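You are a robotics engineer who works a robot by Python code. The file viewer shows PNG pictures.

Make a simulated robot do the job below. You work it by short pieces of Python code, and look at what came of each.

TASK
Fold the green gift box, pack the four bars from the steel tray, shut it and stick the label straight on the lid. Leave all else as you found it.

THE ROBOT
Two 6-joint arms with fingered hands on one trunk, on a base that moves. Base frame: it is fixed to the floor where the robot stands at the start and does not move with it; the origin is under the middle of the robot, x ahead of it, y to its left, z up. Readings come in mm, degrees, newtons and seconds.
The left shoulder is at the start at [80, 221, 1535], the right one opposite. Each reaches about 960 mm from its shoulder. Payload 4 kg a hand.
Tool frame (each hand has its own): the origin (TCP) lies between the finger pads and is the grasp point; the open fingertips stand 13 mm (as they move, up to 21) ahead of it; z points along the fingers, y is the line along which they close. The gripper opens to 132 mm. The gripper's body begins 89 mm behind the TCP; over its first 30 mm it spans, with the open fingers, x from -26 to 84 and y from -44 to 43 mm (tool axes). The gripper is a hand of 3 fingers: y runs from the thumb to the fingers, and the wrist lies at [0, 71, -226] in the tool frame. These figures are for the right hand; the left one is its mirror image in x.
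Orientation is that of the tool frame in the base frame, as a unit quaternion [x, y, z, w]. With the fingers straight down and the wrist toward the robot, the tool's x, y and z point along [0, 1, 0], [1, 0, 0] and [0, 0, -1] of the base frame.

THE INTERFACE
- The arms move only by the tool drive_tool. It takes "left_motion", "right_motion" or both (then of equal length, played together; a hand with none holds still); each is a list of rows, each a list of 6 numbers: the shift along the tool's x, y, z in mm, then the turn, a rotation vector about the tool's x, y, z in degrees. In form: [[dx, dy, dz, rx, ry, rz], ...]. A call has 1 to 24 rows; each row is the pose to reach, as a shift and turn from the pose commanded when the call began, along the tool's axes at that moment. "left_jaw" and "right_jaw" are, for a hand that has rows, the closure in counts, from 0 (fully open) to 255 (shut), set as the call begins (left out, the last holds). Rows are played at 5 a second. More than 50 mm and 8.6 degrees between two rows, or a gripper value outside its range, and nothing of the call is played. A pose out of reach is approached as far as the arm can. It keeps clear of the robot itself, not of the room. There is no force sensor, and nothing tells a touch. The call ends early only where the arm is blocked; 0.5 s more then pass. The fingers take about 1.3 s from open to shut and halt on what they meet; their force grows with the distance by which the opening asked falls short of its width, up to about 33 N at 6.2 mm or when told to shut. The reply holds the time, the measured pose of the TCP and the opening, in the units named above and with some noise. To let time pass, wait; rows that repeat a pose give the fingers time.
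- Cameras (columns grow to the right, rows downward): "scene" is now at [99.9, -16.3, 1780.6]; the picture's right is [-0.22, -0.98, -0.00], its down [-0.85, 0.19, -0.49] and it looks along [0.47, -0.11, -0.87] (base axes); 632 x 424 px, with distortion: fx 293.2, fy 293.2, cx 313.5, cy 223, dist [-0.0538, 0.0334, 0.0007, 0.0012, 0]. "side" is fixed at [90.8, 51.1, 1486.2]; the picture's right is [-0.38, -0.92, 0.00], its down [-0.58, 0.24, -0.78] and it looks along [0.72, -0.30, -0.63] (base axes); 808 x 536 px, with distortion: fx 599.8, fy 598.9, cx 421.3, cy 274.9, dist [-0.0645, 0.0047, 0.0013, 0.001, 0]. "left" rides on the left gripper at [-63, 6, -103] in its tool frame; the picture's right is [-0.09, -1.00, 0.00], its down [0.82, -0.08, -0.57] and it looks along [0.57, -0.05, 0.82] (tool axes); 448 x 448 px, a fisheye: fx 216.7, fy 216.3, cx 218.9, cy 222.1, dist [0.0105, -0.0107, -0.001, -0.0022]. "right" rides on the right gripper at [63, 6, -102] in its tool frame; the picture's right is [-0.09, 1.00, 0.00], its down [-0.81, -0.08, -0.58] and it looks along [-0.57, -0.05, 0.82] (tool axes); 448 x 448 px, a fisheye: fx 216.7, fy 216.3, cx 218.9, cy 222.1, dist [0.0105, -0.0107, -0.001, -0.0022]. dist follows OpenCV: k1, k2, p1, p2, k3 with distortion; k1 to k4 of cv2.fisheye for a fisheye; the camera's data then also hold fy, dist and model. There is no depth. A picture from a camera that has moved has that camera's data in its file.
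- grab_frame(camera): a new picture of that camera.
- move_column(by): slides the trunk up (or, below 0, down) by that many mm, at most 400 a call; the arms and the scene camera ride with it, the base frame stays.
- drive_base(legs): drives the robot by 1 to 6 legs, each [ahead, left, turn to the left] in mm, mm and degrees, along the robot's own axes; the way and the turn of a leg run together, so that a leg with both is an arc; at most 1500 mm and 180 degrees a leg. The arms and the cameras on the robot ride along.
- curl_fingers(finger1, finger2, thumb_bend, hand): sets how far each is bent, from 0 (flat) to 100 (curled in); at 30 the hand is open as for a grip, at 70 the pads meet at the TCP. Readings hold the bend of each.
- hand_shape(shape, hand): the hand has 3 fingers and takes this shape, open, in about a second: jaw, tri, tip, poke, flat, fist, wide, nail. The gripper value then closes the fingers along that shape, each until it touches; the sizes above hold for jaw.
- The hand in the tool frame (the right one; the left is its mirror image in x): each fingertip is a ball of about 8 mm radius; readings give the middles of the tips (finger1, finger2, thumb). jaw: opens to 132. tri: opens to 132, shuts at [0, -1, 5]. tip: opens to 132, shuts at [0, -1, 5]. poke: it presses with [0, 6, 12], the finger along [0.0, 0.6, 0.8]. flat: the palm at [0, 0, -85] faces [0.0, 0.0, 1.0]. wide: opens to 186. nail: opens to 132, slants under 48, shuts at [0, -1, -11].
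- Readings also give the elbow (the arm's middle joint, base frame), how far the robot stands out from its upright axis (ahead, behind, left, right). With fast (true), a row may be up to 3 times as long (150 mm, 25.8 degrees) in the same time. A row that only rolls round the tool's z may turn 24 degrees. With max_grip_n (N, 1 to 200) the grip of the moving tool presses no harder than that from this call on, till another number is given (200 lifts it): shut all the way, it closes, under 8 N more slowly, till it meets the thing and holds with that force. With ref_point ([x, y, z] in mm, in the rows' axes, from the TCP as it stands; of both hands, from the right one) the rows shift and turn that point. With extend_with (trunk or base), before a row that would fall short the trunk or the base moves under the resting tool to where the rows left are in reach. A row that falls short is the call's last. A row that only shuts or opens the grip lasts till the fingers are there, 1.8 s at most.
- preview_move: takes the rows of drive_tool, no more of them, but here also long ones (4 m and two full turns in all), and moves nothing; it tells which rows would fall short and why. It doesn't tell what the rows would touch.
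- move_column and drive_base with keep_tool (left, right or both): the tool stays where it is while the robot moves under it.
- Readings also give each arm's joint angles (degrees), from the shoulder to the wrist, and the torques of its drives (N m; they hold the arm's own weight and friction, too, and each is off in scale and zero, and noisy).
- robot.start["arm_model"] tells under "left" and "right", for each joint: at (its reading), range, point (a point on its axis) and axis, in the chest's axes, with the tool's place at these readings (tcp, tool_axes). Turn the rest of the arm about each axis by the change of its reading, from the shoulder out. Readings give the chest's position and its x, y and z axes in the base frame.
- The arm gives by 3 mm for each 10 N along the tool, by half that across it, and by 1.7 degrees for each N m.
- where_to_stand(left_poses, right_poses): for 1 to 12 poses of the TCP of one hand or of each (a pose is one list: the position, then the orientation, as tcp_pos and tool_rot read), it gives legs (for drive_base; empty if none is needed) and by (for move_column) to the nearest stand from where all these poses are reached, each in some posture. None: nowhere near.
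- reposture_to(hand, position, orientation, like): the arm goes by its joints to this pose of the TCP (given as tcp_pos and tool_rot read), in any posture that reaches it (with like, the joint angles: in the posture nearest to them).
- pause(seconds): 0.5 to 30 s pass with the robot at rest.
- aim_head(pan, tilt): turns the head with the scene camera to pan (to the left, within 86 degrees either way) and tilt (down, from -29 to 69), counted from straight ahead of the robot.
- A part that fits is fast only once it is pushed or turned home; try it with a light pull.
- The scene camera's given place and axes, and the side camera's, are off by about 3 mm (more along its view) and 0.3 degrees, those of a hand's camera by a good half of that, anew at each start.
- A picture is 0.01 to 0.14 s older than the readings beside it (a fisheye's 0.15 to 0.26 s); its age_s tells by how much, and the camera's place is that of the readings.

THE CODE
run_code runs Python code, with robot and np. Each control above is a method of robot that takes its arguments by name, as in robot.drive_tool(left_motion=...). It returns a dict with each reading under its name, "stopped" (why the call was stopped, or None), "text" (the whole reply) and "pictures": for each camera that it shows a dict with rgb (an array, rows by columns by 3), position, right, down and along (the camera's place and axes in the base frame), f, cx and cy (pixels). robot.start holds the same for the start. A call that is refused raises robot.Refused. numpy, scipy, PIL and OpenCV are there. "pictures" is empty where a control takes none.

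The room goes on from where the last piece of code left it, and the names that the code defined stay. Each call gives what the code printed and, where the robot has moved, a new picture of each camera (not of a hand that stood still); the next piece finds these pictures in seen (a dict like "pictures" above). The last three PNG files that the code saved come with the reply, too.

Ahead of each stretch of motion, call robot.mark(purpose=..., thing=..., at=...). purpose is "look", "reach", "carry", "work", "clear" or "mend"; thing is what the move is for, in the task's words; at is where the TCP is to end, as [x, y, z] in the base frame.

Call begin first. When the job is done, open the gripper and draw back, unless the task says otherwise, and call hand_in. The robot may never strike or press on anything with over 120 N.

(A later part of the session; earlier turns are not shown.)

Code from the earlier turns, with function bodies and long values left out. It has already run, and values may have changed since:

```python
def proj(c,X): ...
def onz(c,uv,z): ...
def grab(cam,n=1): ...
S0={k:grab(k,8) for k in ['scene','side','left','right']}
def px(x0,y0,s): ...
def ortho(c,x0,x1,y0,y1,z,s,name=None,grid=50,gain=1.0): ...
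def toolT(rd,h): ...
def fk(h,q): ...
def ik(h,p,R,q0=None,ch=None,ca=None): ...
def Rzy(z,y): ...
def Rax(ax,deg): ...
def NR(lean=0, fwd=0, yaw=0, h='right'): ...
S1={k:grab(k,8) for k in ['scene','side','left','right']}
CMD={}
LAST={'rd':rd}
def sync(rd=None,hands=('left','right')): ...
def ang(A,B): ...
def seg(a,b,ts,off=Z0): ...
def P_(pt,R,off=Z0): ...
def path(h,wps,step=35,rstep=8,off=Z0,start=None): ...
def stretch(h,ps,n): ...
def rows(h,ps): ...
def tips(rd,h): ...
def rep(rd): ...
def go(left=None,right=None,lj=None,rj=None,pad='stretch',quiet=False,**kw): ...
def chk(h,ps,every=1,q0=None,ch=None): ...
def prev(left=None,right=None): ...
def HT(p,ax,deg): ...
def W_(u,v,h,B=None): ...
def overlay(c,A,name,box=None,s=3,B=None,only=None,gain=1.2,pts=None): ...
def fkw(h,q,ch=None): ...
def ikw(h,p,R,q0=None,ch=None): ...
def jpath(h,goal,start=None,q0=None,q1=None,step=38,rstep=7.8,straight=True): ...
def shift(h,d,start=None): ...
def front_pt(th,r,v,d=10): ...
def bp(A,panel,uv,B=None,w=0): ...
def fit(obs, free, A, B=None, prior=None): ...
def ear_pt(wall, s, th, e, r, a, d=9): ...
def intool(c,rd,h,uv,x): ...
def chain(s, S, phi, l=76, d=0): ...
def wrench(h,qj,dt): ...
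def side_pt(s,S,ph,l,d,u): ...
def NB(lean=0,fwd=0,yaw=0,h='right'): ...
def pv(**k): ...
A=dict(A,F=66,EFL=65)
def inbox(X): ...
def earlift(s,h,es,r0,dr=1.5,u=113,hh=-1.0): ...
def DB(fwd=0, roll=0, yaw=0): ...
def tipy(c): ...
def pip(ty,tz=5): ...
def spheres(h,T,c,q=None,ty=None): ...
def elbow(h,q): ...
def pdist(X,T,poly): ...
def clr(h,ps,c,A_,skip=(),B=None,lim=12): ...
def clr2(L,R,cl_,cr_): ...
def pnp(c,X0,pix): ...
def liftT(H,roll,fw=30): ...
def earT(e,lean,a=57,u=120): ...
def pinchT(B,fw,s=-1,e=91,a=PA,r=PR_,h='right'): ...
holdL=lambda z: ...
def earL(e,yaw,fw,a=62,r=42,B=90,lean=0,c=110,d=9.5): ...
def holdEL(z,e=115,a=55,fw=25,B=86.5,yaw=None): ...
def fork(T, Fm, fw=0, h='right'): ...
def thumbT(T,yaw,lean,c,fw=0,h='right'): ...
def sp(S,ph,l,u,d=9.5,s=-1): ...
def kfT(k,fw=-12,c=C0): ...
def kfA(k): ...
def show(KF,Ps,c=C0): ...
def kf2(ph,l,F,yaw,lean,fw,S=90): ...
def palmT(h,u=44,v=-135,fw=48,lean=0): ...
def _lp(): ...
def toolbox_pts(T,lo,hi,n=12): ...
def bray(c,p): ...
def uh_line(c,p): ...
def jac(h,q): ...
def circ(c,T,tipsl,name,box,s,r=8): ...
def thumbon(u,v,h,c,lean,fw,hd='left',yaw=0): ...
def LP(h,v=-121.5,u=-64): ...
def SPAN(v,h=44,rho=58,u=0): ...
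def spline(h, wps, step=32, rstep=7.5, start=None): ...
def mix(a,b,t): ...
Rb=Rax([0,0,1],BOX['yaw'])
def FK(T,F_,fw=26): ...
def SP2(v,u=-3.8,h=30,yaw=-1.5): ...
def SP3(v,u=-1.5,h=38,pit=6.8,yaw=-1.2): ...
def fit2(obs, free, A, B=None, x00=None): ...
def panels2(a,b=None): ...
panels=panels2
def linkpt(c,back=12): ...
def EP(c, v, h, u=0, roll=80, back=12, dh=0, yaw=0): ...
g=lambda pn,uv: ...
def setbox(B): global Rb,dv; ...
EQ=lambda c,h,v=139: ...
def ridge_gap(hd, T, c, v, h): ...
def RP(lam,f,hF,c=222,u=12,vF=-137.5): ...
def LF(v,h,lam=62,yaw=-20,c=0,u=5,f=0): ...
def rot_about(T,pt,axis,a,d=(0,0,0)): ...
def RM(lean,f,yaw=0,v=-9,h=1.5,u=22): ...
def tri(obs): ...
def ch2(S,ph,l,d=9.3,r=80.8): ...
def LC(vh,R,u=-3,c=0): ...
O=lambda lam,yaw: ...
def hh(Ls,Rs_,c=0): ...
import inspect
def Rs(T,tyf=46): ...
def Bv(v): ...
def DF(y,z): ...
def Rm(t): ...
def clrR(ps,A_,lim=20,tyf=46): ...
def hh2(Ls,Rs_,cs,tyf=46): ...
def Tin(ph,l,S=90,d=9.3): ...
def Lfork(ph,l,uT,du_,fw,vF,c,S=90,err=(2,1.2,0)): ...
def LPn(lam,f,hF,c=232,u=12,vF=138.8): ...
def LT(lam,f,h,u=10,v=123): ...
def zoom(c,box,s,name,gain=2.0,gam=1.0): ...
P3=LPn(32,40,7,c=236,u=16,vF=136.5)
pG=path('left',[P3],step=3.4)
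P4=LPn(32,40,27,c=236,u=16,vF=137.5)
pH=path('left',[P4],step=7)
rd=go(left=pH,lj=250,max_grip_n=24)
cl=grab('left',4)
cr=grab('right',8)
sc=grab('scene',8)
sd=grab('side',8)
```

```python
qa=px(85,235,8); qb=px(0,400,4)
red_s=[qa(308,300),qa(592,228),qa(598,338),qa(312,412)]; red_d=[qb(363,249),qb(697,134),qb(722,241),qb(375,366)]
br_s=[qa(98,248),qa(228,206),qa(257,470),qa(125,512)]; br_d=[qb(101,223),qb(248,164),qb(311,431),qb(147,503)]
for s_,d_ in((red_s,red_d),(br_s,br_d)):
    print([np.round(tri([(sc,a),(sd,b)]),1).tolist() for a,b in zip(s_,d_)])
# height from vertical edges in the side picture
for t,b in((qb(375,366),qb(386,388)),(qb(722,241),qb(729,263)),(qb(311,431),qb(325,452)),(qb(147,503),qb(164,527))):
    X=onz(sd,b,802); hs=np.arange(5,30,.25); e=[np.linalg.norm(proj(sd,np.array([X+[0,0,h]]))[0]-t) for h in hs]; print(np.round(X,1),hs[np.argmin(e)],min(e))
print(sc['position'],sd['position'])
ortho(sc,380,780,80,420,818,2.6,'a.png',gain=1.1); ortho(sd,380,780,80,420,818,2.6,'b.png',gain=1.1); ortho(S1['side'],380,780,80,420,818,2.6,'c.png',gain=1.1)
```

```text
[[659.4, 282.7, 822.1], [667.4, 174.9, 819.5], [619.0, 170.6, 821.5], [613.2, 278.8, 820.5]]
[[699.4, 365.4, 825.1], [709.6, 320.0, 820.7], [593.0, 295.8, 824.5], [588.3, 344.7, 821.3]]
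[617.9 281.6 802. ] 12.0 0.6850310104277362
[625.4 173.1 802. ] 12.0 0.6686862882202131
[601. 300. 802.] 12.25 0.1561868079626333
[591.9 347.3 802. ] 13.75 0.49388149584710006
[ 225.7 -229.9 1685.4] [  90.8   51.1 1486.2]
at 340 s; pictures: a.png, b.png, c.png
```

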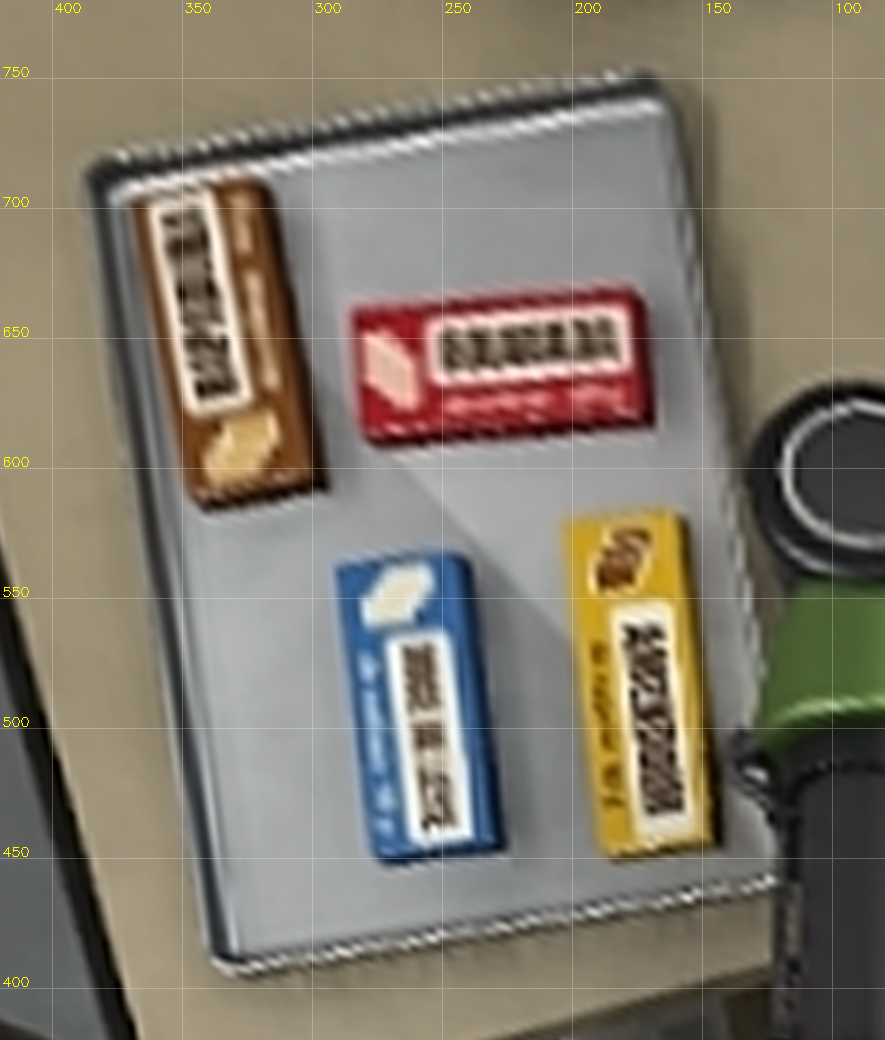

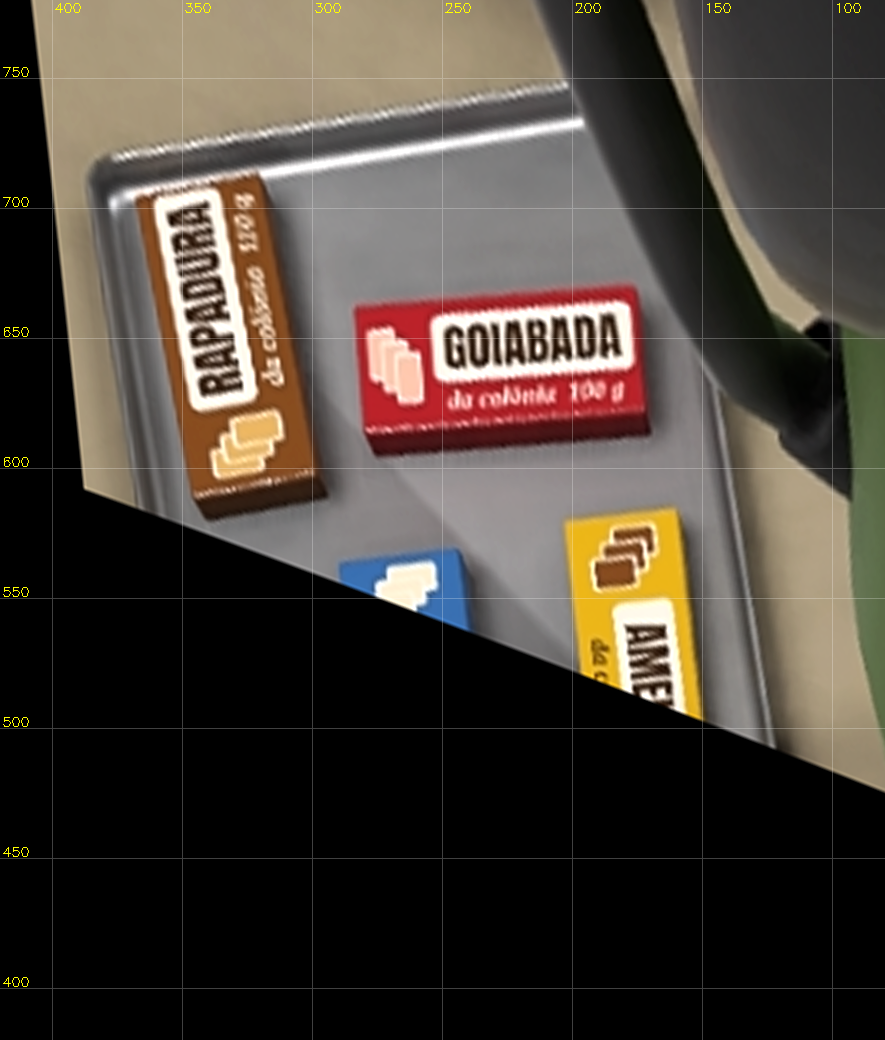

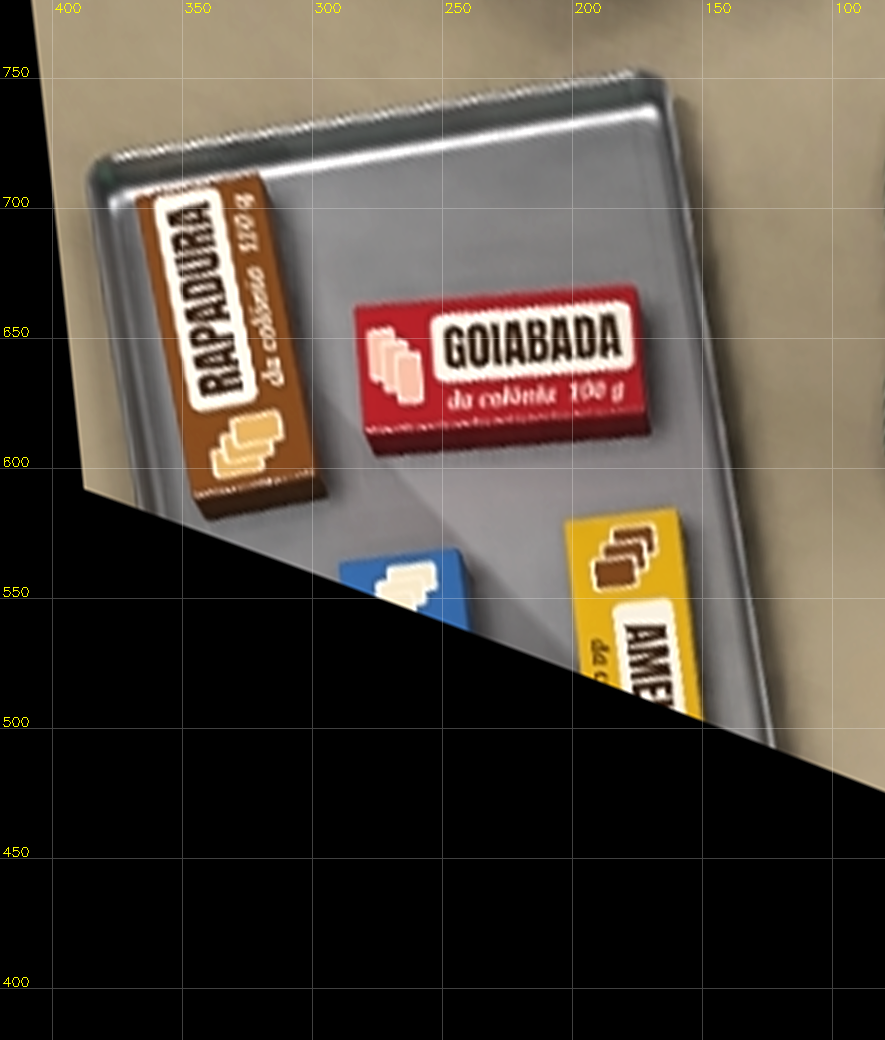

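```python
A.update(SL=90,PL=90,IL=90)
BARS={'yellow':dict(c=(517.5,174.5),yaw=6.2,L=130,W=43),'blue':dict(c=(509.5,260.5),yaw=6.5,L=115,W=46),'red':dict(c=(642,227.5),yaw=-86,L=107,W=49),'brown':dict(c=(651,333.5),yaw=11,L=117,W=48)}
def BR(yaw,fwd=0,lean=0): return Rax([0,0,1],yaw)@NR(lean,fwd,0,'left')
def flap_pose(side,al,L,s=112,d=42,t=30,mode='N',lag=0,A_=None,B=None):
    a=dict(A_ or A); k='DL' if side>0 else 'DR'; a[k]=al; a['L']=L; T=panels(a,B)[k][0]; Rp=T[:3,:3]
    p=Rp@[160+s,side*(117+d),0]+T[:3,3]; y=-Rp[:,2]*(1 if mode=='N' else -1); z=Rp@[-np.cos(np.radians(t)),-side*np.sin(np.radians(t)),0]
    R=np.c_[np.cross(y,z),y,z]
    if np.ndim(lag): R=Rax(Rp[:,0],side*lag[0])@Rax(Rp[:,1],lag[1])@R
    return P_(p,R,[0,0,4.5])
rd=LAST['rd']; ch0=np.array(rd['chest position']); print(ch0)
print([(j['range']) for j in robot.start['arm_model']['left']['joints']] if 'joints' in robot.start['arm_model']['left'] else robot.start['arm_model']['left'].keys())
for dz in(0,70,140):
    ch=ch0+[0,0,dz]; print('dz',dz)
    for nm,b in BARS.items():
        for yw in ([b['yaw']] if nm!='red' else [-86,94]):
            q,e=ikw('left',*P_([*b['c'],811],BR(yw,3),[0,0,5]),ch=ch); print('  ',nm,yw,np.round(q),round(e,1))
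    for v in(-45,45):
        q,e=ikw('left',*P_(W_(5,v,10),BR(6.8,6),[0,0,5]),ch=ch); print('   box',v,np.round(q),round(e,1))
    for mode in'NM':
        for side,h in((1,'left'),(-1,'right')):
            q=None; out=[]
            for al,L in((95,55),(95,25),(95,0),(60,0),(30,0),(0,0)):
                q,e=ikw(h,*flap_pose(side,al,L,mode=mode),q0=q,ch=ch); out.append((np.round(q[4:]).astype(int).tolist(),round(e)))
            print('   flap',mode,h,out)
```

```text
[ 131.6 -215.6 1439.6]
dict_keys(['at', 'range', 'point', 'axis', 'slides', 'tcp', 'tool_axes'])
dz 0
   yellow 6.2 [  40.   -1.    0.   94.   37. -111.   63.] 0.0
   blue 6.5 [  49.    7.    0.   84.   33. -115.   54.] 0.0
   red -86 [  26.   34.    0.   43.  -13. -115.  -24.] 10.0
   red 94 [ 30.   6.   0.  86.  17. -55. 148.] 0.0
   brown 11 [ 44.  36.   0.  41.  35. -97.  54.] 0.0
   box -45 [-31.  16.   0.  72.  31. -61. 117.] 0.0
   box 45 [-21.   8.   0.  83.  34. -69. 110.] 0.0
   flap N left [([164, -11, -65], 19), ([164, 37, -49], 33), ([164, 66, -44], 92), ([164, 70, -69], 177), ([164, 115, -132], 226), ([164, 115, -172], 219)]
   flap N right [([97, -54, -9], 0), ([52, -67, 59], 0), ([41, -93, 89], 0), ([54, -115, 59], 16), ([48, -115, 31], 88), ([13, -115, -26], 41)]
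   flap M left [([104, 103, 172], 47), ([117, 108, 147], 0), ([127, 115, 118], 13), ([142, 92, 89], 0), ([164, 76, 58], 11), ([164, 72, 39], 84)]
   flap M right [([-87, -64, 9], 0), ([-55, -79, -50], 0), ([-47, -101, -80], 0), ([-20, -78, -115], 0), ([11, -73, -151], 0), ([27, -80, -172], 32)]
dz 70
   yellow 6.2 [  40.    1.    0.   80.   35. -101.   56.] 0.0
   blue 6.5 [  49.   10.    0.   69.   31. -104.   47.] 0.0
   red -86 [ 26.  44.   0.  12. -11. -94. -19.] 4.6
   red 94 [ 30.   8.   0.  71.  20. -43. 143.] 0.0
   brown 11 [ 44.  45.   0.  12.  35. -78.  43.] 14.3
   box -45 [-31.  19.   0.  55.  37. -50. 108.] 0.0
   box 45 [-21.  10.   0.  68.  38. -58. 102.] 0.0
   flap N left [([164, -23, -66], 24), ([164, 25, -48], 28), ([164, 54, -41], 88), ([164, 55, -66], 173), ([164, 115, -141], 228), ([164, 115, -172], 205)]
   flap N right [([105, -57, -23], 0), ([57, -60, 48], 0), ([41, -85, 81], 0), ([50, -113, 50], 0), ([42, -115, 19], 58), ([13, -115, -24], 2)]
   flap M left [([108, 97, 172], 74), ([120, 103, 158], 0), ([131, 112, 128], 0), ([141, 83, 96], 0), ([164, 64, 61], 9), ([164, 60, 42], 81)]
   flap M right [([88, 64, -158], 0), ([97, 63, -172], 94), ([100, 69, -172], 187), ([-21, -67, -111], 0), ([12, -62, -154], 0), ([24, -71, -172], 47)]
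dz 140
   yellow 6.2 [ 40.   6.   0.  61.  34. -90.  48.] 0.0
   blue 6.5 [ 49.  16.   0.  47.  30. -91.  39.] 0.0
   red -86 [ 26.  39.   0.  12. -12. -82. -18.] 37.8
   red 94 [ 30.  14.   0.  50.  29. -29. 132.] 0.0
   brown 11 [ 43.  39.   0.  12.  36. -67.  38.] 49.1
   box -45 [-31.  36.   0.  12.  60. -32.  77.] 0.5
   box 45 [-21.  17.   0.  46.  46. -47.  89.] 0.0
   flap N left [([164, -36, -68], 28), ([164, 14, -48], 23), ([164, 42, -40], 83), ([164, 41, -64], 168), ([164, 74, -109], 230), ([164, 115, -172], 195)]
   flap N right [([113, -61, -38], 0), ([64, -54, 36], 0), ([43, -76, 74], 0), ([47, -105, 41], 0), ([34, -115, 7], 12), ([13, -110, -24], 23)]
   flap M left [([164, -3, 115], 192), ([122, 96, 168], 0), ([134, 104, 137], 0), ([140, 74, 104], 0), ([164, 53, 63], 5), ([164, 47, 44], 76)]
   flap M right [([82, 66, -143], 0), ([98, 63, -172], 69), ([102, 72, -172], 160), ([-24, -56, -106], 0), ([13, -51, -157], 0), ([20, -60, -172], 59)]
at 340 s; pictures: none, as the robot has not moved
```

```python
def flap_pose(side,al,L,s=112,d=42,t=30,mode='N',lead=0,pit=0,A_=None,B=None):
    a=dict(A_ or A); k='DL' if side>0 else 'DR'; a[k]=al; a['L']=L; T=panels(a,B)[k][0]; Rp=T[:3,:3]
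    p=Rp@[160+s,side*(117+d),0]+T[:3,3]; y=-Rp[:,2]*(1 if mode=='N' else -1); z=Rp@[-np.cos(np.radians(t)),-side*np.sin(np.radians(t)),0]
    R=np.c_[np.cross(y,z),y,z]
    R=Rax(Rp[:,0],side*lead)@Rax(Rp[:,1],-pit)@R
    return P_(p,R,[0,0,4.5])
P=flap_pose(1,0,0,lead=20,pit=15); print(np.round(Rb.T@P[1],2),np.round(inbox(P[0])))
P=flap_pose(-1,0,0,lead=20,pit=15,mode='M'); print(np.round(Rb.T@P[1],2),np.round(inbox(P[0])))
for dz in(0,35,70):
    ch=ch0+[0,0,dz]; print('dz',dz)
    for side,h,mode in((1,'left','N'),(-1,'right','M')):
      for lead,pit in((0,0),(20,0),(20,15)):
        q=np.array([-10,10,0,80,0,-90,40]) if side>0 else np.array([0,10,0,80,20,-80,-150]); out=[]
        for al,L in((0,0),(30,0),(60,0),(95,0),(95,25),(95,50)):
            q,e=ikw(h,*flap_pose(side,al,L,mode=mode,lead=lead,pit=pit),q0=q,ch=ch); out.append((np.round(q[4:]).astype(int).tolist(),round(e)))
        print('  ',h,lead,pit,out,np.round(q[:4]))
```

```text
[[-0.2  0.9  0.3]
 [ 0.9  0.3 -0.4]
 [-0.5  0.2 -0.9]] [[ 91. 161. 195.]]
[[-0.2 -0.9  0.3]
 [-0.9  0.3  0.4]
 [-0.5 -0.2 -0.9]] [[  91. -161.  195.]]
dz 0
   left 0 0 [([47, -115, 23], 105), ([55, -115, 53], 37), ([50, -103, 78], 0), ([24, -79, 113], 0), ([12, -41, 105], 0), ([66, 8, 37], 0)] [-38. -24.   0. 103.]
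   left 20 0 [([53, -115, 43], 60), ([54, -112, 69], 0), ([38, -89, 95], 0), ([4, -74, 136], 0), ([-24, -39, 151], 0), ([-55, -15, 172], 50)] [-38. -23.   0. 110.]
   left 20 15 [([41, -115, 34], 37), ([38, -109, 64], 0), ([22, -93, 96], 0), ([-4, -86, 135], 0), ([-30, -58, 149], 0), ([-60, -41, 172], 38)] [-48. -15.   0. 106.]
   right 0 0 [([27, -80, -172], 32), ([11, -73, -151], 0), ([-20, -78, -115], 0), ([-47, -101, -80], 0), ([-55, -79, -50], 0), ([-80, -64, -2], 0)] [-29. -22.   0. 103.]
   right 20 0 [([20, -74, -163], 0), ([-9, -74, -128], 0), ([-37, -89, -95], 0), ([-54, -115, -65], 1), ([-54, -98, -37], 0), ([-67, -80, 4], 0)] [-34. -18.   0. 104.]
   right 20 15 [([21, -59, -169], 0), ([-22, -61, -125], 0), ([-53, -85, -93], 0), ([-67, -115, -69], 5), ([-67, -108, -40], 0), ([-71, -98, -1], 0)] [-38. -10.   0.  97.]
dz 35
   left 0 0 [([43, -115, 17], 91), ([53, -115, 48], 26), ([49, -99, 74], 0), ([25, -74, 110], 0), ([14, -35, 103], 0), ([41, 12, 62], 0)] [-38. -23.   0.  95.]
   left 20 0 [([50, -115, 38], 48), ([52, -108, 64], 0), ([39, -85, 91], 0), ([4, -68, 135], 0), ([-27, -34, 155], 0), ([-54, -10, 172], 59)] [-35. -22.   0. 105.]
   left 20 15 [([40, -115, 30], 24), ([37, -105, 61], 0), ([22, -88, 94], 0), ([-4, -81, 135], 0), ([-32, -53, 153], 0), ([-59, -37, 172], 48)] [-46. -15.   0. 102.]
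   right 0 0 [([26, -76, -172], 40), ([11, -68, -153], 0), ([-21, -72, -113], 0), ([-46, -97, -76], 0), ([-56, -75, -45], 0), ([-83, -64, 4], 0)] [-29. -21.   0.  96.]
   right 20 0 [([20, -69, -165], 0), ([-9, -68, -127], 0), ([-37, -84, -92], 0), ([-52, -112, -60], 0), ([-54, -95, -32], 0), ([-68, -78, 9], 0)] [-34. -17.   0.  97.]
   right 20 15 [([22, -54, -172], 0), ([-23, -55, -123], 0), ([-54, -81, -88], 0), ([-65, -114, -64], 0), ([-65, -105, -35], 0), ([-70, -96, 5], 0)] [-38.  -9.   0.  90.]
dz 70
   left 0 0 [([27, -115, -9], 38), ([43, -110, 12], 91), ([53, -99, 36], 144), ([32, -67, 98], 184), ([-51, -43, 172], 226), ([28, 17, 76], 0)] [-38. -20.   0.  87.]
   left 20 0 [([48, -115, 32], 35), ([51, -105, 59], 0), ([39, -80, 87], 0), ([4, -62, 135], 0), ([-32, -29, 160], 0), ([-53, -5, 172], 67)] [-33. -21.   0. 100.]
   left 20 15 [([38, -115, 26], 9), ([37, -100, 57], 0), ([22, -82, 91], 0), ([-4, -75, 136], 0), ([-34, -48, 157], 0), ([-57, -33, 172], 59)] [-44. -15.   0.  97.]
   right 0 0 [([24, -71, -172], 47), ([12, -62, -154], 0), ([-21, -67, -111], 0), ([-46, -93, -72], 0), ([-57, -72, -40], 0), ([-86, -63, 11], 0)] [-29. -18.   0.  88.]
   right 20 0 [([21, -63, -167], 0), ([-10, -63, -126], 0), ([-37, -79, -88], 0), ([-50, -108, -56], 0), ([-54, -91, -27], 0), ([-69, -76, 15], 0)] [-34. -15.   0.  90.]
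   right 20 15 [([22, -48, -172], 5), ([-25, -50, -120], 0), ([-54, -78, -83], 0), ([-63, -112, -58], 0), ([-64, -103, -29], 0), ([-70, -94, 10], 0)] [-38.  -8.   0.  83.]
at 340 s; pictures: none, as the robot has not moved
```

```python
P1=LT(22,34,50,u=14,v=128)
pI=path('left',[P1],step=6,rstep=4,off=np.array([0,0,5.]))
print(len(pI)); clr('left',pI[-1:],140,A,lim=20)
robot.mark(purpose='clear',thing='green gift box: let go of the left side wall',at=[float(x) for x in pI[-1][0]])
rd=go(left=pI,lj=140,max_grip_n=15)
print(inbox(tips(rd,'left')), inbox(tips(rd,'right')))
sc=grab('scene',3); cl=grab('left',4); cr=grab('right',8)
overlay(cl,A,'b.png',s=2)
zoom(cr,(135,70,180,200),8,'a.png',2.2,.8)
overlay(cr,A,'c.png',s=2,gain=1.8)
```

```text
4
left clear {'PL': (19.2, 0, 'th2'), 'IL': (18.5, 0, 'th0')}
t 341.9 stopped None chest [131.4, -214.4, 1440.0]
left tcp [ 638.3 -134.3  855.8] err [ 1.7  1.7 -0. ] aerr [-0.2  0.1 -0.6] w 58.8 q [-0.2, -10.4, 0.0, 97.1, 66.6, -67.2, 58.8]
   tips [[655.0, -99.0, 846.8], [635.2, -102.2, 833.5], [636.0, -172.5, 864.9]] local [[-12.0, 37.9, 5.0], [12.0, 36.9, 5.2], [0.3, -39.1, 3.9]] tq [1.28, 5.19, -0.8, 9.59, 1.09, 0.04, 0.08]
right tcp [ 642.4 -253.1  902. ] err [ 0.1 -3.1  3.2] aerr [-0.1 -0.2 -0.2] w 132.8 q [2.5, 11.0, 0.0, 75.5, 38.1, -86.7, -108.4]
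   tips [[617.9, -231.2, 947.2], [644.6, -237.1, 944.6], [662.6, -277.3, 815.9]] local [[12.1, 52.7, 14.2], [-12.4, 43.5, 5.6], [-0.3, -91.5, -6.7]] tq [-0.51, 11.15, -0.67, 4.05, -0.4, 0.15, -0.05]
[[ 34.  164.4  44.8]
 [ 14.  163.5  31.5]
 [  6.5  93.7  62.9]] [[-18.5  37.6 145.2]
 [  7.4  28.5 142.6]
 [ 20.4 -13.5  13.9]]
at 342 s; pictures: scene, left, side, b.png, a.png, c.png
```

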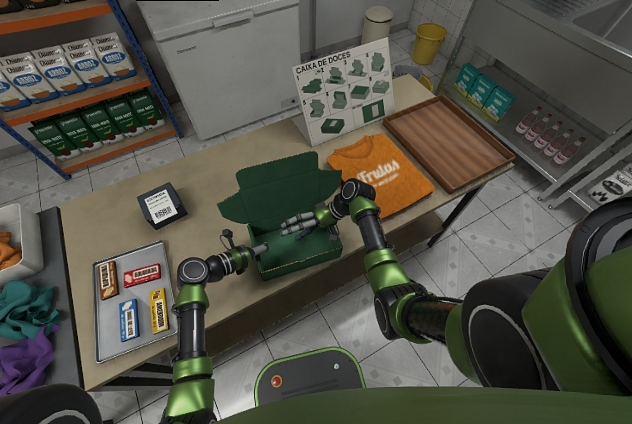

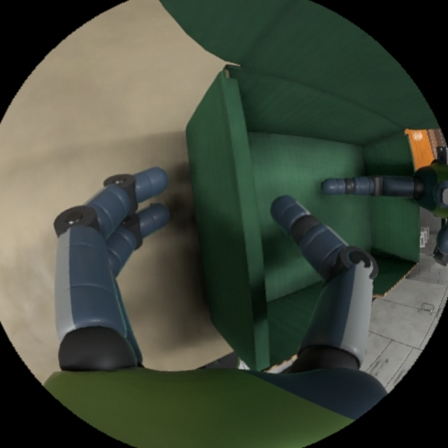

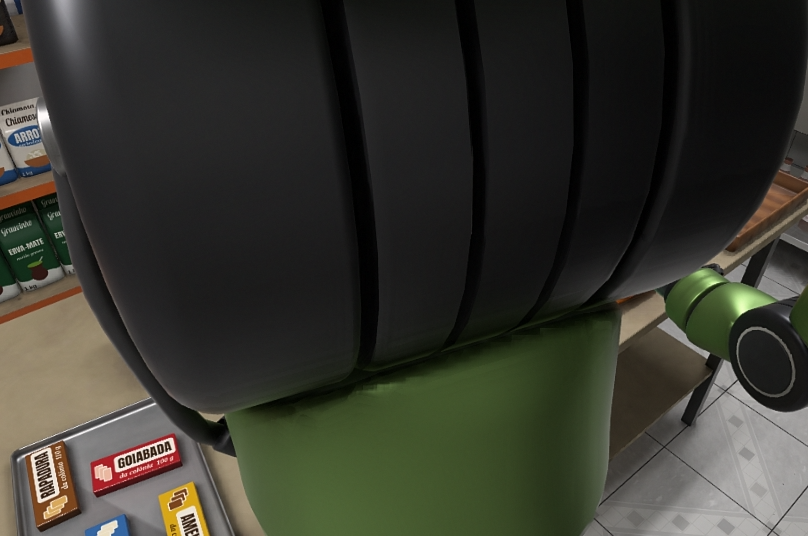

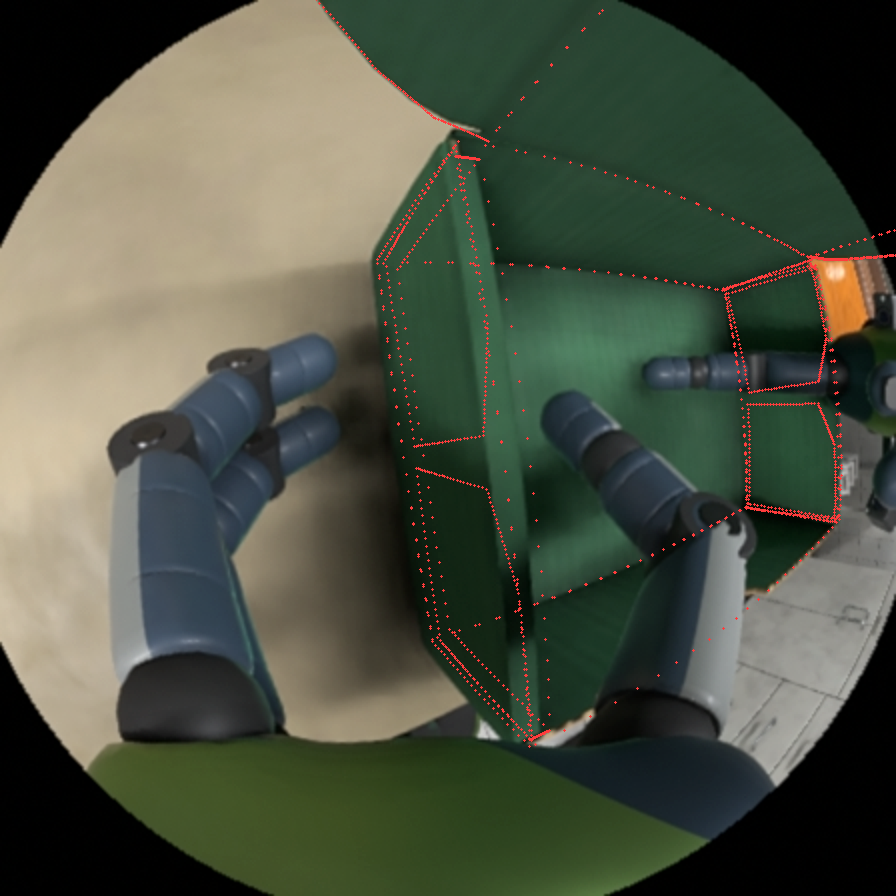

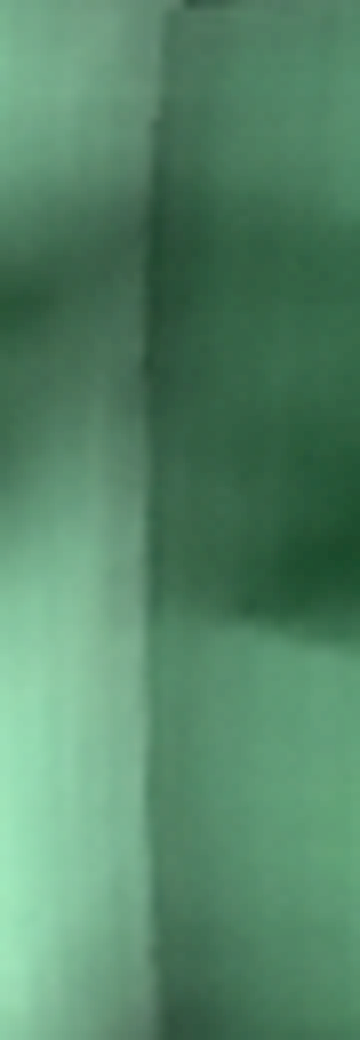

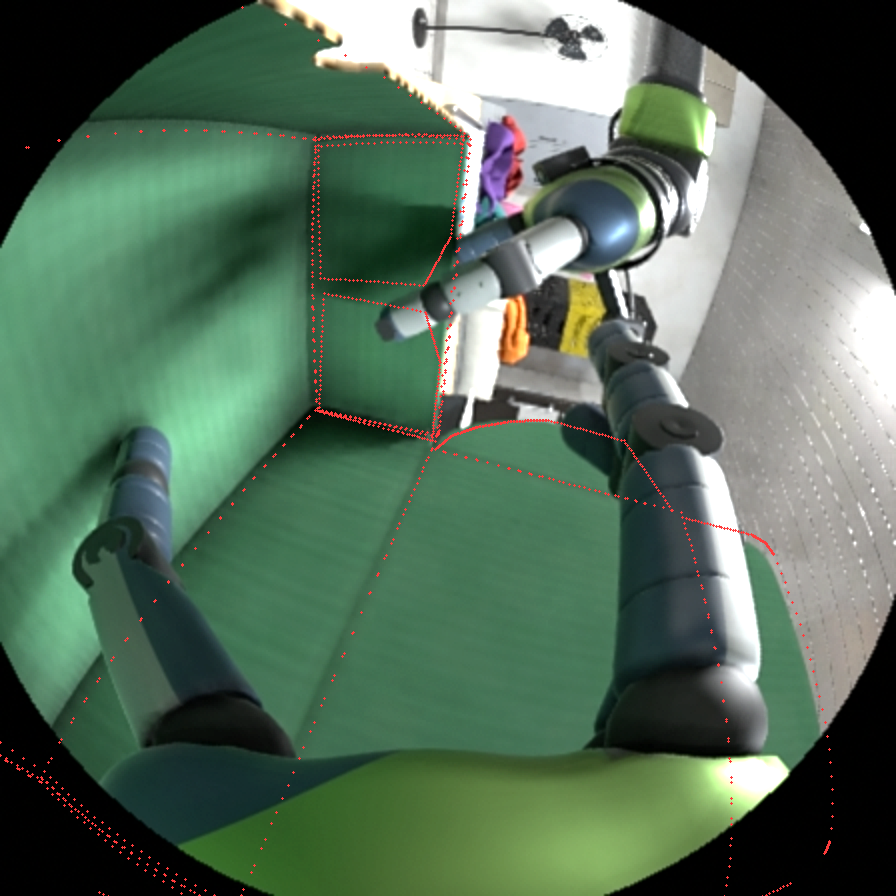

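```python
def bar_pose(b,z,fwd=5,dy=0,dx=0):
    R=BR(b['yaw'] if b['yaw']>-45 else b['yaw']+180,fwd); ax=Rax([0,0,1],b['yaw'] if b['yaw']>-45 else b['yaw']+180)
    return P_(np.array([*b['c'],z])+ax@[dx,dy,0],R,[0,0,5])
Lh=bar_pose(BARS['yellow'],875,fwd=6,dy=2)
Lw=[LT(16,30,108,u=8,v=138),(W_(-20,230,135),BR(6.5,20,6)),Lh]
pL=spline('left',Lw,step=34,rstep=7); chk('left',pL); clr('left',pL,140,A,lim=25)
Pg=flap_pose(-1,0,0,mode='M',lead=20,pit=0); Rpre=(Pg[0]-Pg[1][:,2]*105,Pg[1]); print(np.round(inbox(Rpre[0])))
R0=CMD['right']
Rw=[(R0[0]+Bv([-4,-8,45]),R0[1]),(W_(-10,-70,215),mix(R0,Rpre,.35)),(W_(20,-170,275),mix(R0,Rpre,.75)),Rpre]
pR=spline('right',Rw,step=34,rstep=7); chk('right',pR); clr('right',pR,[0,0,0,50,100]+[150]*(len(pR)-5),A,lim=30); clr2(pL,pR,140,100)
print(len(pL),len(pR))
```

```text
left 12 rows; worst 8.0 qmin [  -2.8  -11.     0.   106.    39.8 -115.    68.2] qmax [ 40.4  -3.4   0.  120.1  59.1 -68.5  88.6] end [  40.4   -3.4    0.   106.1   39.8 -115.    68.2]
left clear {'PL': (22.0, 0, 'th0'), 'IL': (22.0, 0, 'th0')}
[[  80. -210.  286.]]
right 12 rows; worst 0.0 qmin [   3.    10.3    0.    81.3   22.9 -103.3 -162.9] qmax [  15.2   22.7    0.   109.7   38.2  -88.2 -105.3] end [  14.8   22.7    0.   105.1   22.9  -88.2 -162.9]
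right clear {}
hands (53.5, 0, 'th4', 'f10')
12 12
at 342 s; pictures: none, as the robot has not moved
```

```python
Lh=bar_pose(BARS['yellow'],868,fwd=12,dy=2)
Lw=[LT(16,30,108,u=8,v=138),(W_(-20,230,130),BR(6.5,22,6)),Lh]
pL=spline('left',Lw,step=34,rstep=7); chk('left',pL)
robot.mark(purpose='clear',thing='green gift box: let go of its floor',at=[float(x) for x in Rpre[0]])
rd=robot.hand_shape(shape='jaw',hand='right'); LAST['rd']=rd; print(rd['stopped'],inbox(tips(rd,'right')))
robot.mark(purpose='reach',thing='yellow bar (AMENDOIM)',at=[float(x) for x in Lh[0]])
rd=go(left=pL,right=pR,lj=143,rj=150)
sc=grab('scene',3); cl=grab('left',4); cr=grab('right',3)
overlay(sc,A,'a.png',box=(190,140,370,290),s=5)
ortho(cl,420,620,100,320,815,4,'b.png',gain=1.3,grid=20)
overlay(cr,A,'c.png',s=2,gain=1.5)
```

```text
left 12 rows; worst 0.0 qmin [  -2.8  -12.3    0.   106.1   41.7 -113.5   62.2] qmax [ 43.1  -5.4   0.  120.3  59.1 -68.5  85.9] end [  43.1   -5.4    0.   106.8   41.7 -113.5   62.2]
None [[-23.3  32.8 163.2]
 [  0.3  35.2 166.9]
 [ 15.7   0.5  22.8]]
t 345.8 stopped None chest [132.5, -215.5, 1439.8]
left tcp [516.6 175.7 871.5] err [ 0.3 -0.7 -1.4] aerr [-0.1 -0.1 -0.5] w 58.7 q [43.7, -5.4, 0.0, 106.6, 41.7, -113.9, 61.2]
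   tips [[525.9, 214.2, 867.6], [502.3, 211.3, 863.8], [521.0, 136.8, 867.7]] local [[-12.0, 37.4, 6.5], [12.0, 36.9, 5.2], [0.3, -39.1, 3.9]] tq [1.0, 5.91, -0.68, 8.67, 0.65, -0.28, 0.2]
right tcp [ 741.5 -470.3 1088.2] err [-3.3 -4.5 -0.2] aerr [0.1 0.3 0.1] w 54.0 q [15.3, 22.2, 0.0, 106.4, 23.3, -89.0, -163.0]
   tips [[705.4, -469.4, 1079.6], [710.6, -450.4, 1091.9], [776.4, -476.7, 1082.6]] local [[11.6, 34.8, 5.9], [-11.6, 34.8, 4.6], [0.2, -35.7, 3.8]] tq [-0.51, 16.13, -0.52, 5.92, 0.47, 0.59, -0.04]
at 346 s; pictures: scene, right, left, side, a.png, b.png, c.png
```

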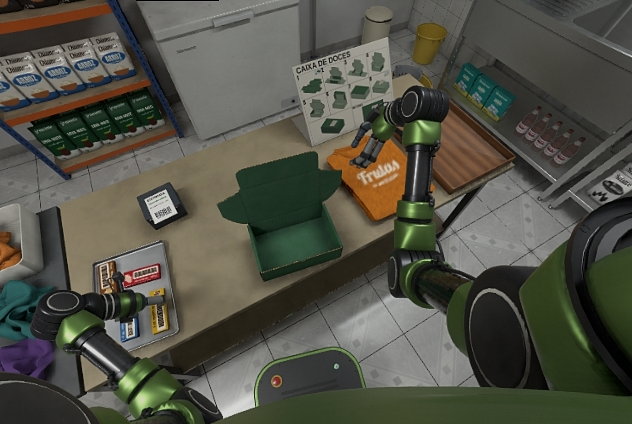

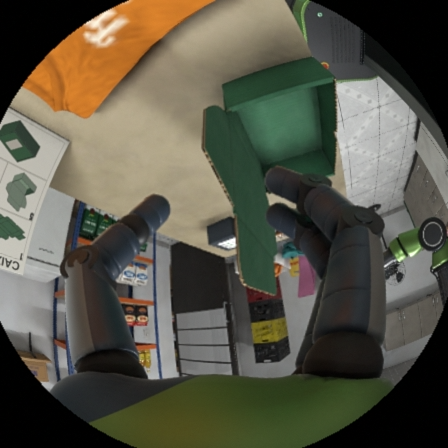

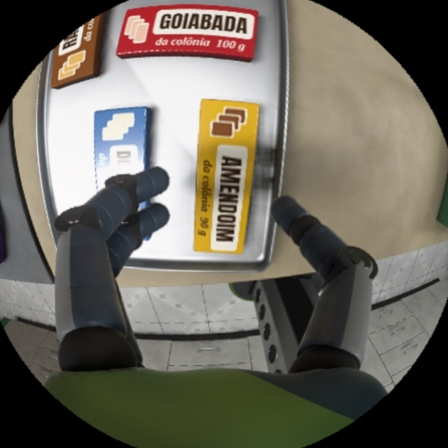

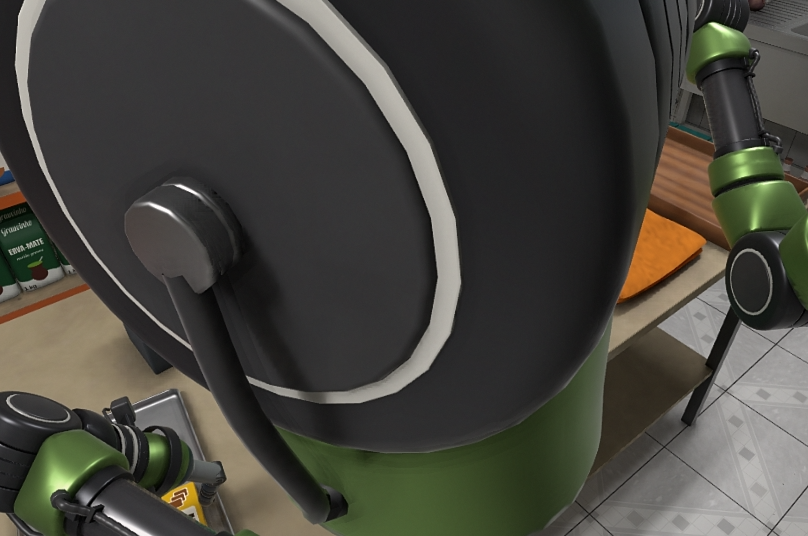

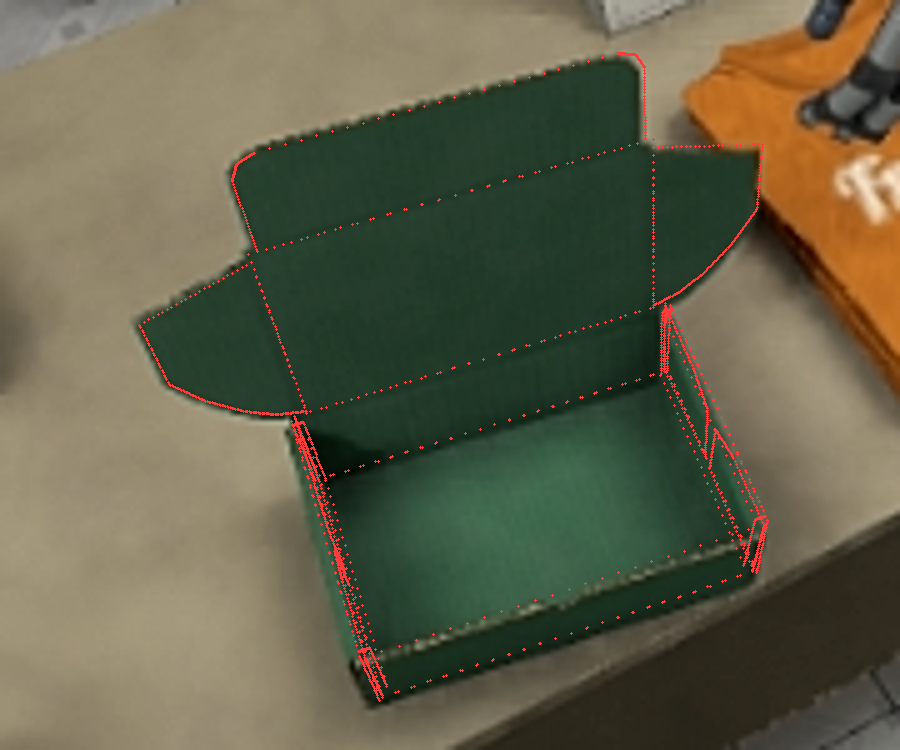

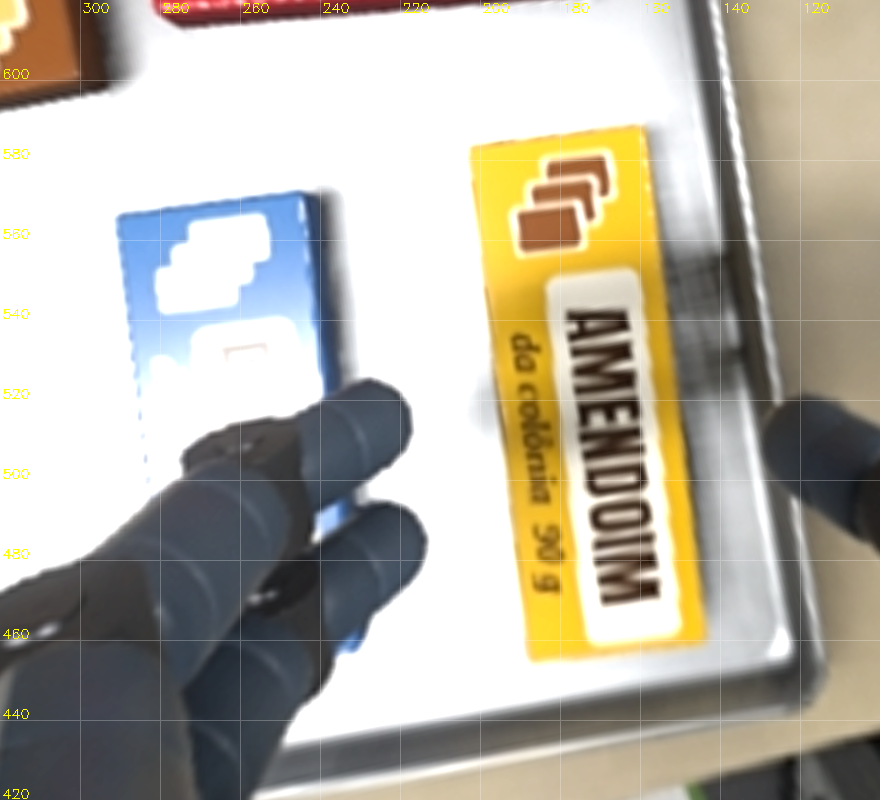

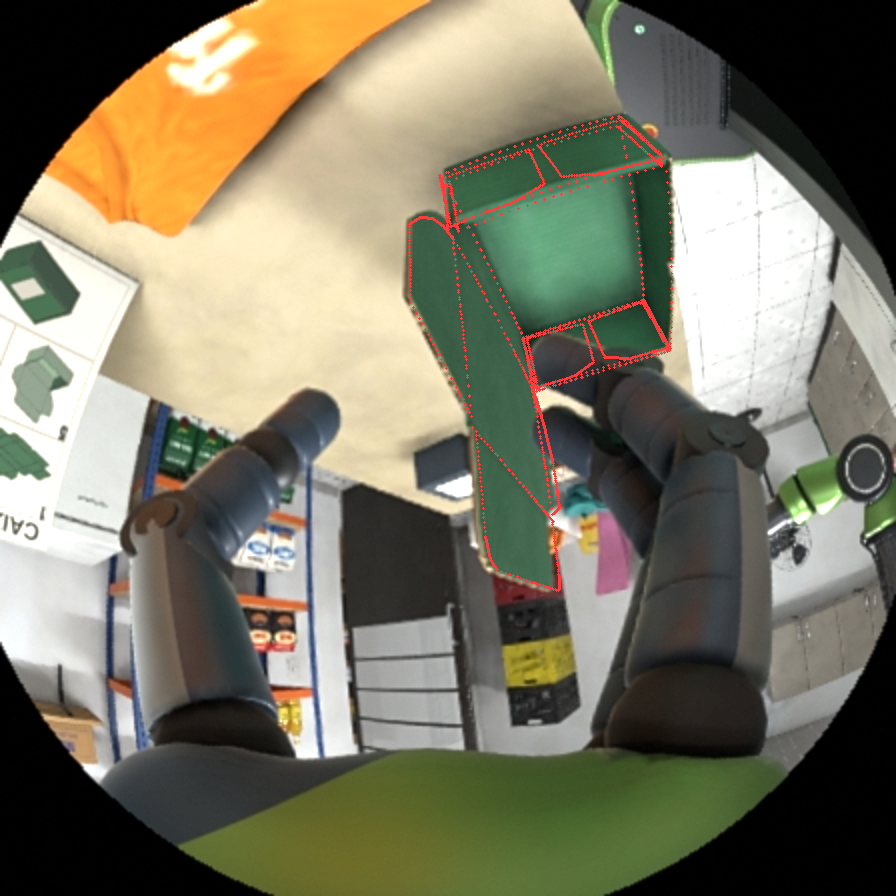

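```python
BARS['yellow'].update(c=(521.7,173),yaw=6.4); BARS['blue'].update(c=(512,260.5))
def pick(nm,dy=0,z=811.5,c0=155,fwd=5,via=None,dx=0):
    b=BARS[nm]; G=bar_pose(b,z,fwd=fwd,dy=dy,dx=dx); M=bar_pose(b,z+22,fwd=fwd+2,dy=dy,dx=dx)
    p=(via or [])+path('left',[(M[0],M[1],22),(G[0],G[1],11)],start=via[-1] if via else None); chk('left',p)
    robot.mark(purpose='reach',thing=nm+' bar',at=[float(x) for x in G[0]])
    rd=go(left=p,lj=c0,max_grip_n=12)
    rd=go(left=[G],lj=255,max_grip_n=12); return G
G=pick('yellow',dy=3)
cl=grab('left',3); overlay(cl,None,'b.png',s=2,gain=1.0)
```

```text
left 4 rows; worst 0.0 qmin [  40.3   -4.1    0.    94.2   37.3 -112.5   62.1] qmax [  42.1   -1.6    0.   103.    40.2 -109.5   62.9] end [  40.3   -1.6    0.    94.2   37.3 -109.5   62.1]
t 347.1 stopped None chest [129.8, -215.4, 1440.7]
left tcp [525.1 177.4 818.2] err [4.2 1.5 1.7] aerr [ 0.3  0.3 -0.2] w 52.6 q [40.3, -1.3, 0.0, 94.2, 37.2, -109.8, 62.1]
   tips [[534.1, 212.7, 814.3], [509.6, 210.6, 813.8], [529.3, 143.7, 813.5]] local [[-12.4, 34.1, 5.1], [12.2, 34.7, 3.6], [-0.2, -34.0, 4.5]] tq [0.93, 4.41, -0.6, 4.16, 0.09, -0.18, 0.23]
right tcp [ 742.  -470.1 1086.8] err [-2.8 -4.3 -1.6] aerr [0.1 0.2 0. ] w 54.0 q [15.4, 22.2, 0.0, 106.3, 23.4, -89.0, -163.0]
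   tips [[705.9, -469.1, 1078.2], [711.1, -450.1, 1090.5], [776.9, -476.6, 1081.2]] local [[11.6, 34.8, 5.9], [-11.6, 34.8, 4.6], [0.2, -35.7, 3.8]] tq [-0.74, 17.09, -0.88, 5.12, 0.3, 0.56, -0.07]
t 348.0 stopped None chest [129.7, -215.3, 1440.5]
left tcp [523.3 178.6 818.9] err [2.4 2.7 2.4] aerr [ 0.5  0.3 -0.2] w 45.1 q [40.2, -1.2, 0.0, 94.3, 37.0, -109.8, 62.3]
   tips [[531.7, 208.9, 814.0], [508.9, 210.7, 812.9], [527.4, 147.4, 814.3]] local [[-11.2, 29.2, 6.1], [11.3, 33.4, 5.4], [-0.3, -31.5, 4.3]] tq [0.57, 3.45, -0.57, 3.75, 0.54, -0.09, 0.11]
right tcp [ 742.2 -470.  1086.6] err [-2.6 -4.2 -1.8] aerr [0.1 0.2 0.1] w 54.0 q [15.4, 22.2, 0.0, 106.2, 23.4, -88.9, -163.0]
   tips [[706.1, -469.1, 1078.0], [711.3, -450.1, 1090.3], [777.1, -476.4, 1081.0]] local [[11.6, 34.8, 5.9], [-11.6, 34.8, 4.6], [0.2, -35.7, 3.8]] tq [-0.69, 16.89, -0.69, 5.39, 0.36, 0.48, -0.02]
at 348 s; pictures: scene, left, side, b.png
```

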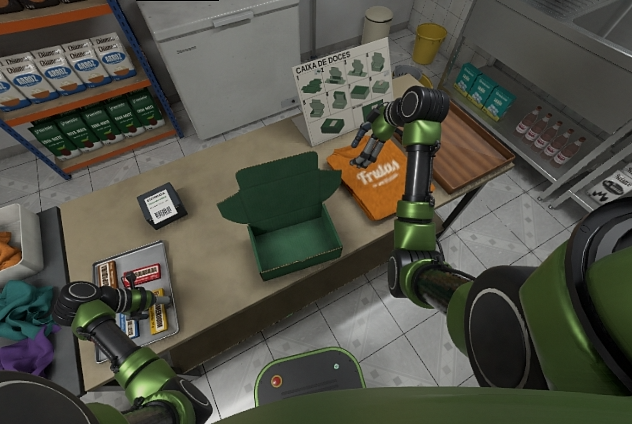

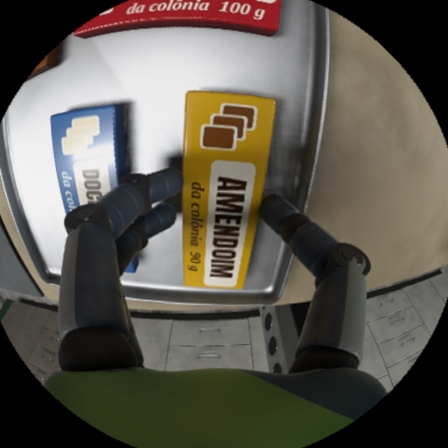

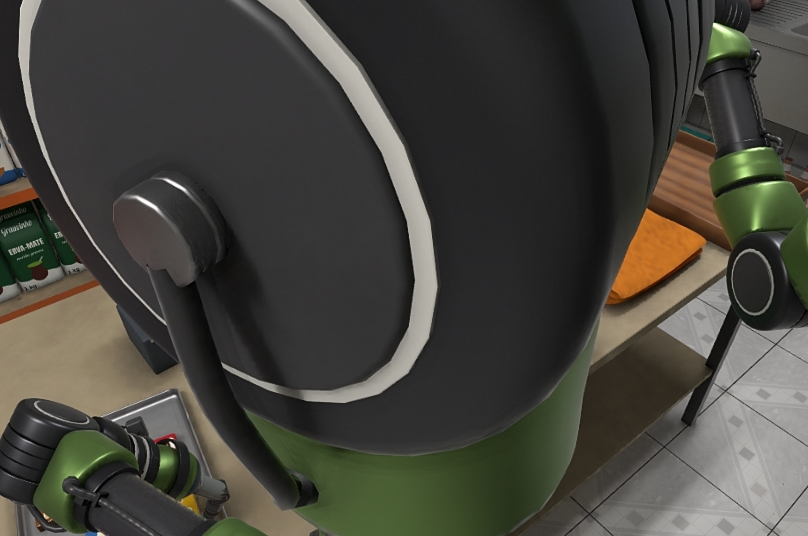

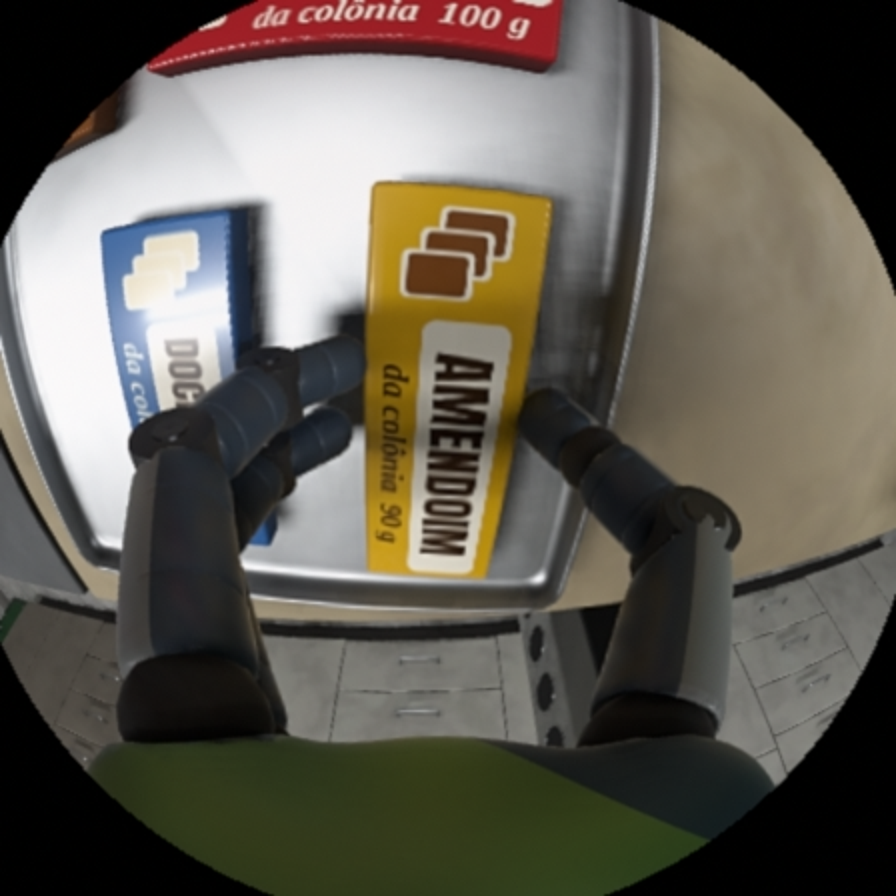

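```python
b=BARS['yellow']
p=[bar_pose(b,814.5,5,dy=4),bar_pose(b,816,5,dy=4),bar_pose(b,824,5,dy=4),bar_pose(b,842,8,dy=3),bar_pose(b,870,12,dy=-2)]
robot.mark(purpose='carry',thing='yellow bar into the box',at=[float(x) for x in W_(2,-42,14)])
rd=go(left=p,lj=255,max_grip_n=12)
cl=grab('left',3); overlay(cl,None,'b.png',s=2,gain=1.0)
```

```text
t 349.6 stopped None chest [131.7, -214.4, 1440.7]
left tcp [523.3 172.  873.3] err [ 2.4  1.1 -1.6] aerr [-0.1  0.  -0.2] w 43.2 q [42.4, -5.2, 0.0, 106.8, 42.1, -113.2, 63.0]
   tips [[533.2, 202.5, 870.8], [509.3, 199.3, 867.0], [527.6, 144.7, 870.8]] local [[-12.4, 29.2, 5.1], [12.0, 28.7, 3.9], [-0.8, -27.6, 2.8]] tq [0.73, 5.8, -0.7, 9.88, 0.92, -0.16, 0.21]
right tcp [ 742.8 -469.5 1087.7] err [-2.  -3.7 -0.7] aerr [0.1 0.2 0. ] w 54.0 q [15.4, 22.2, 0.0, 106.3, 23.4, -89.0, -163.0]
   tips [[706.7, -468.5, 1079.1], [711.9, -449.5, 1091.4], [777.7, -476.0, 1082.1]] local [[11.6, 34.8, 5.9], [-11.6, 34.8, 4.6], [0.2, -35.7, 3.8]] tq [-0.72, 16.81, -0.66, 5.37, 0.32, 0.54, -0.03]
at 350 s; pictures: scene, left, side, b.png
```

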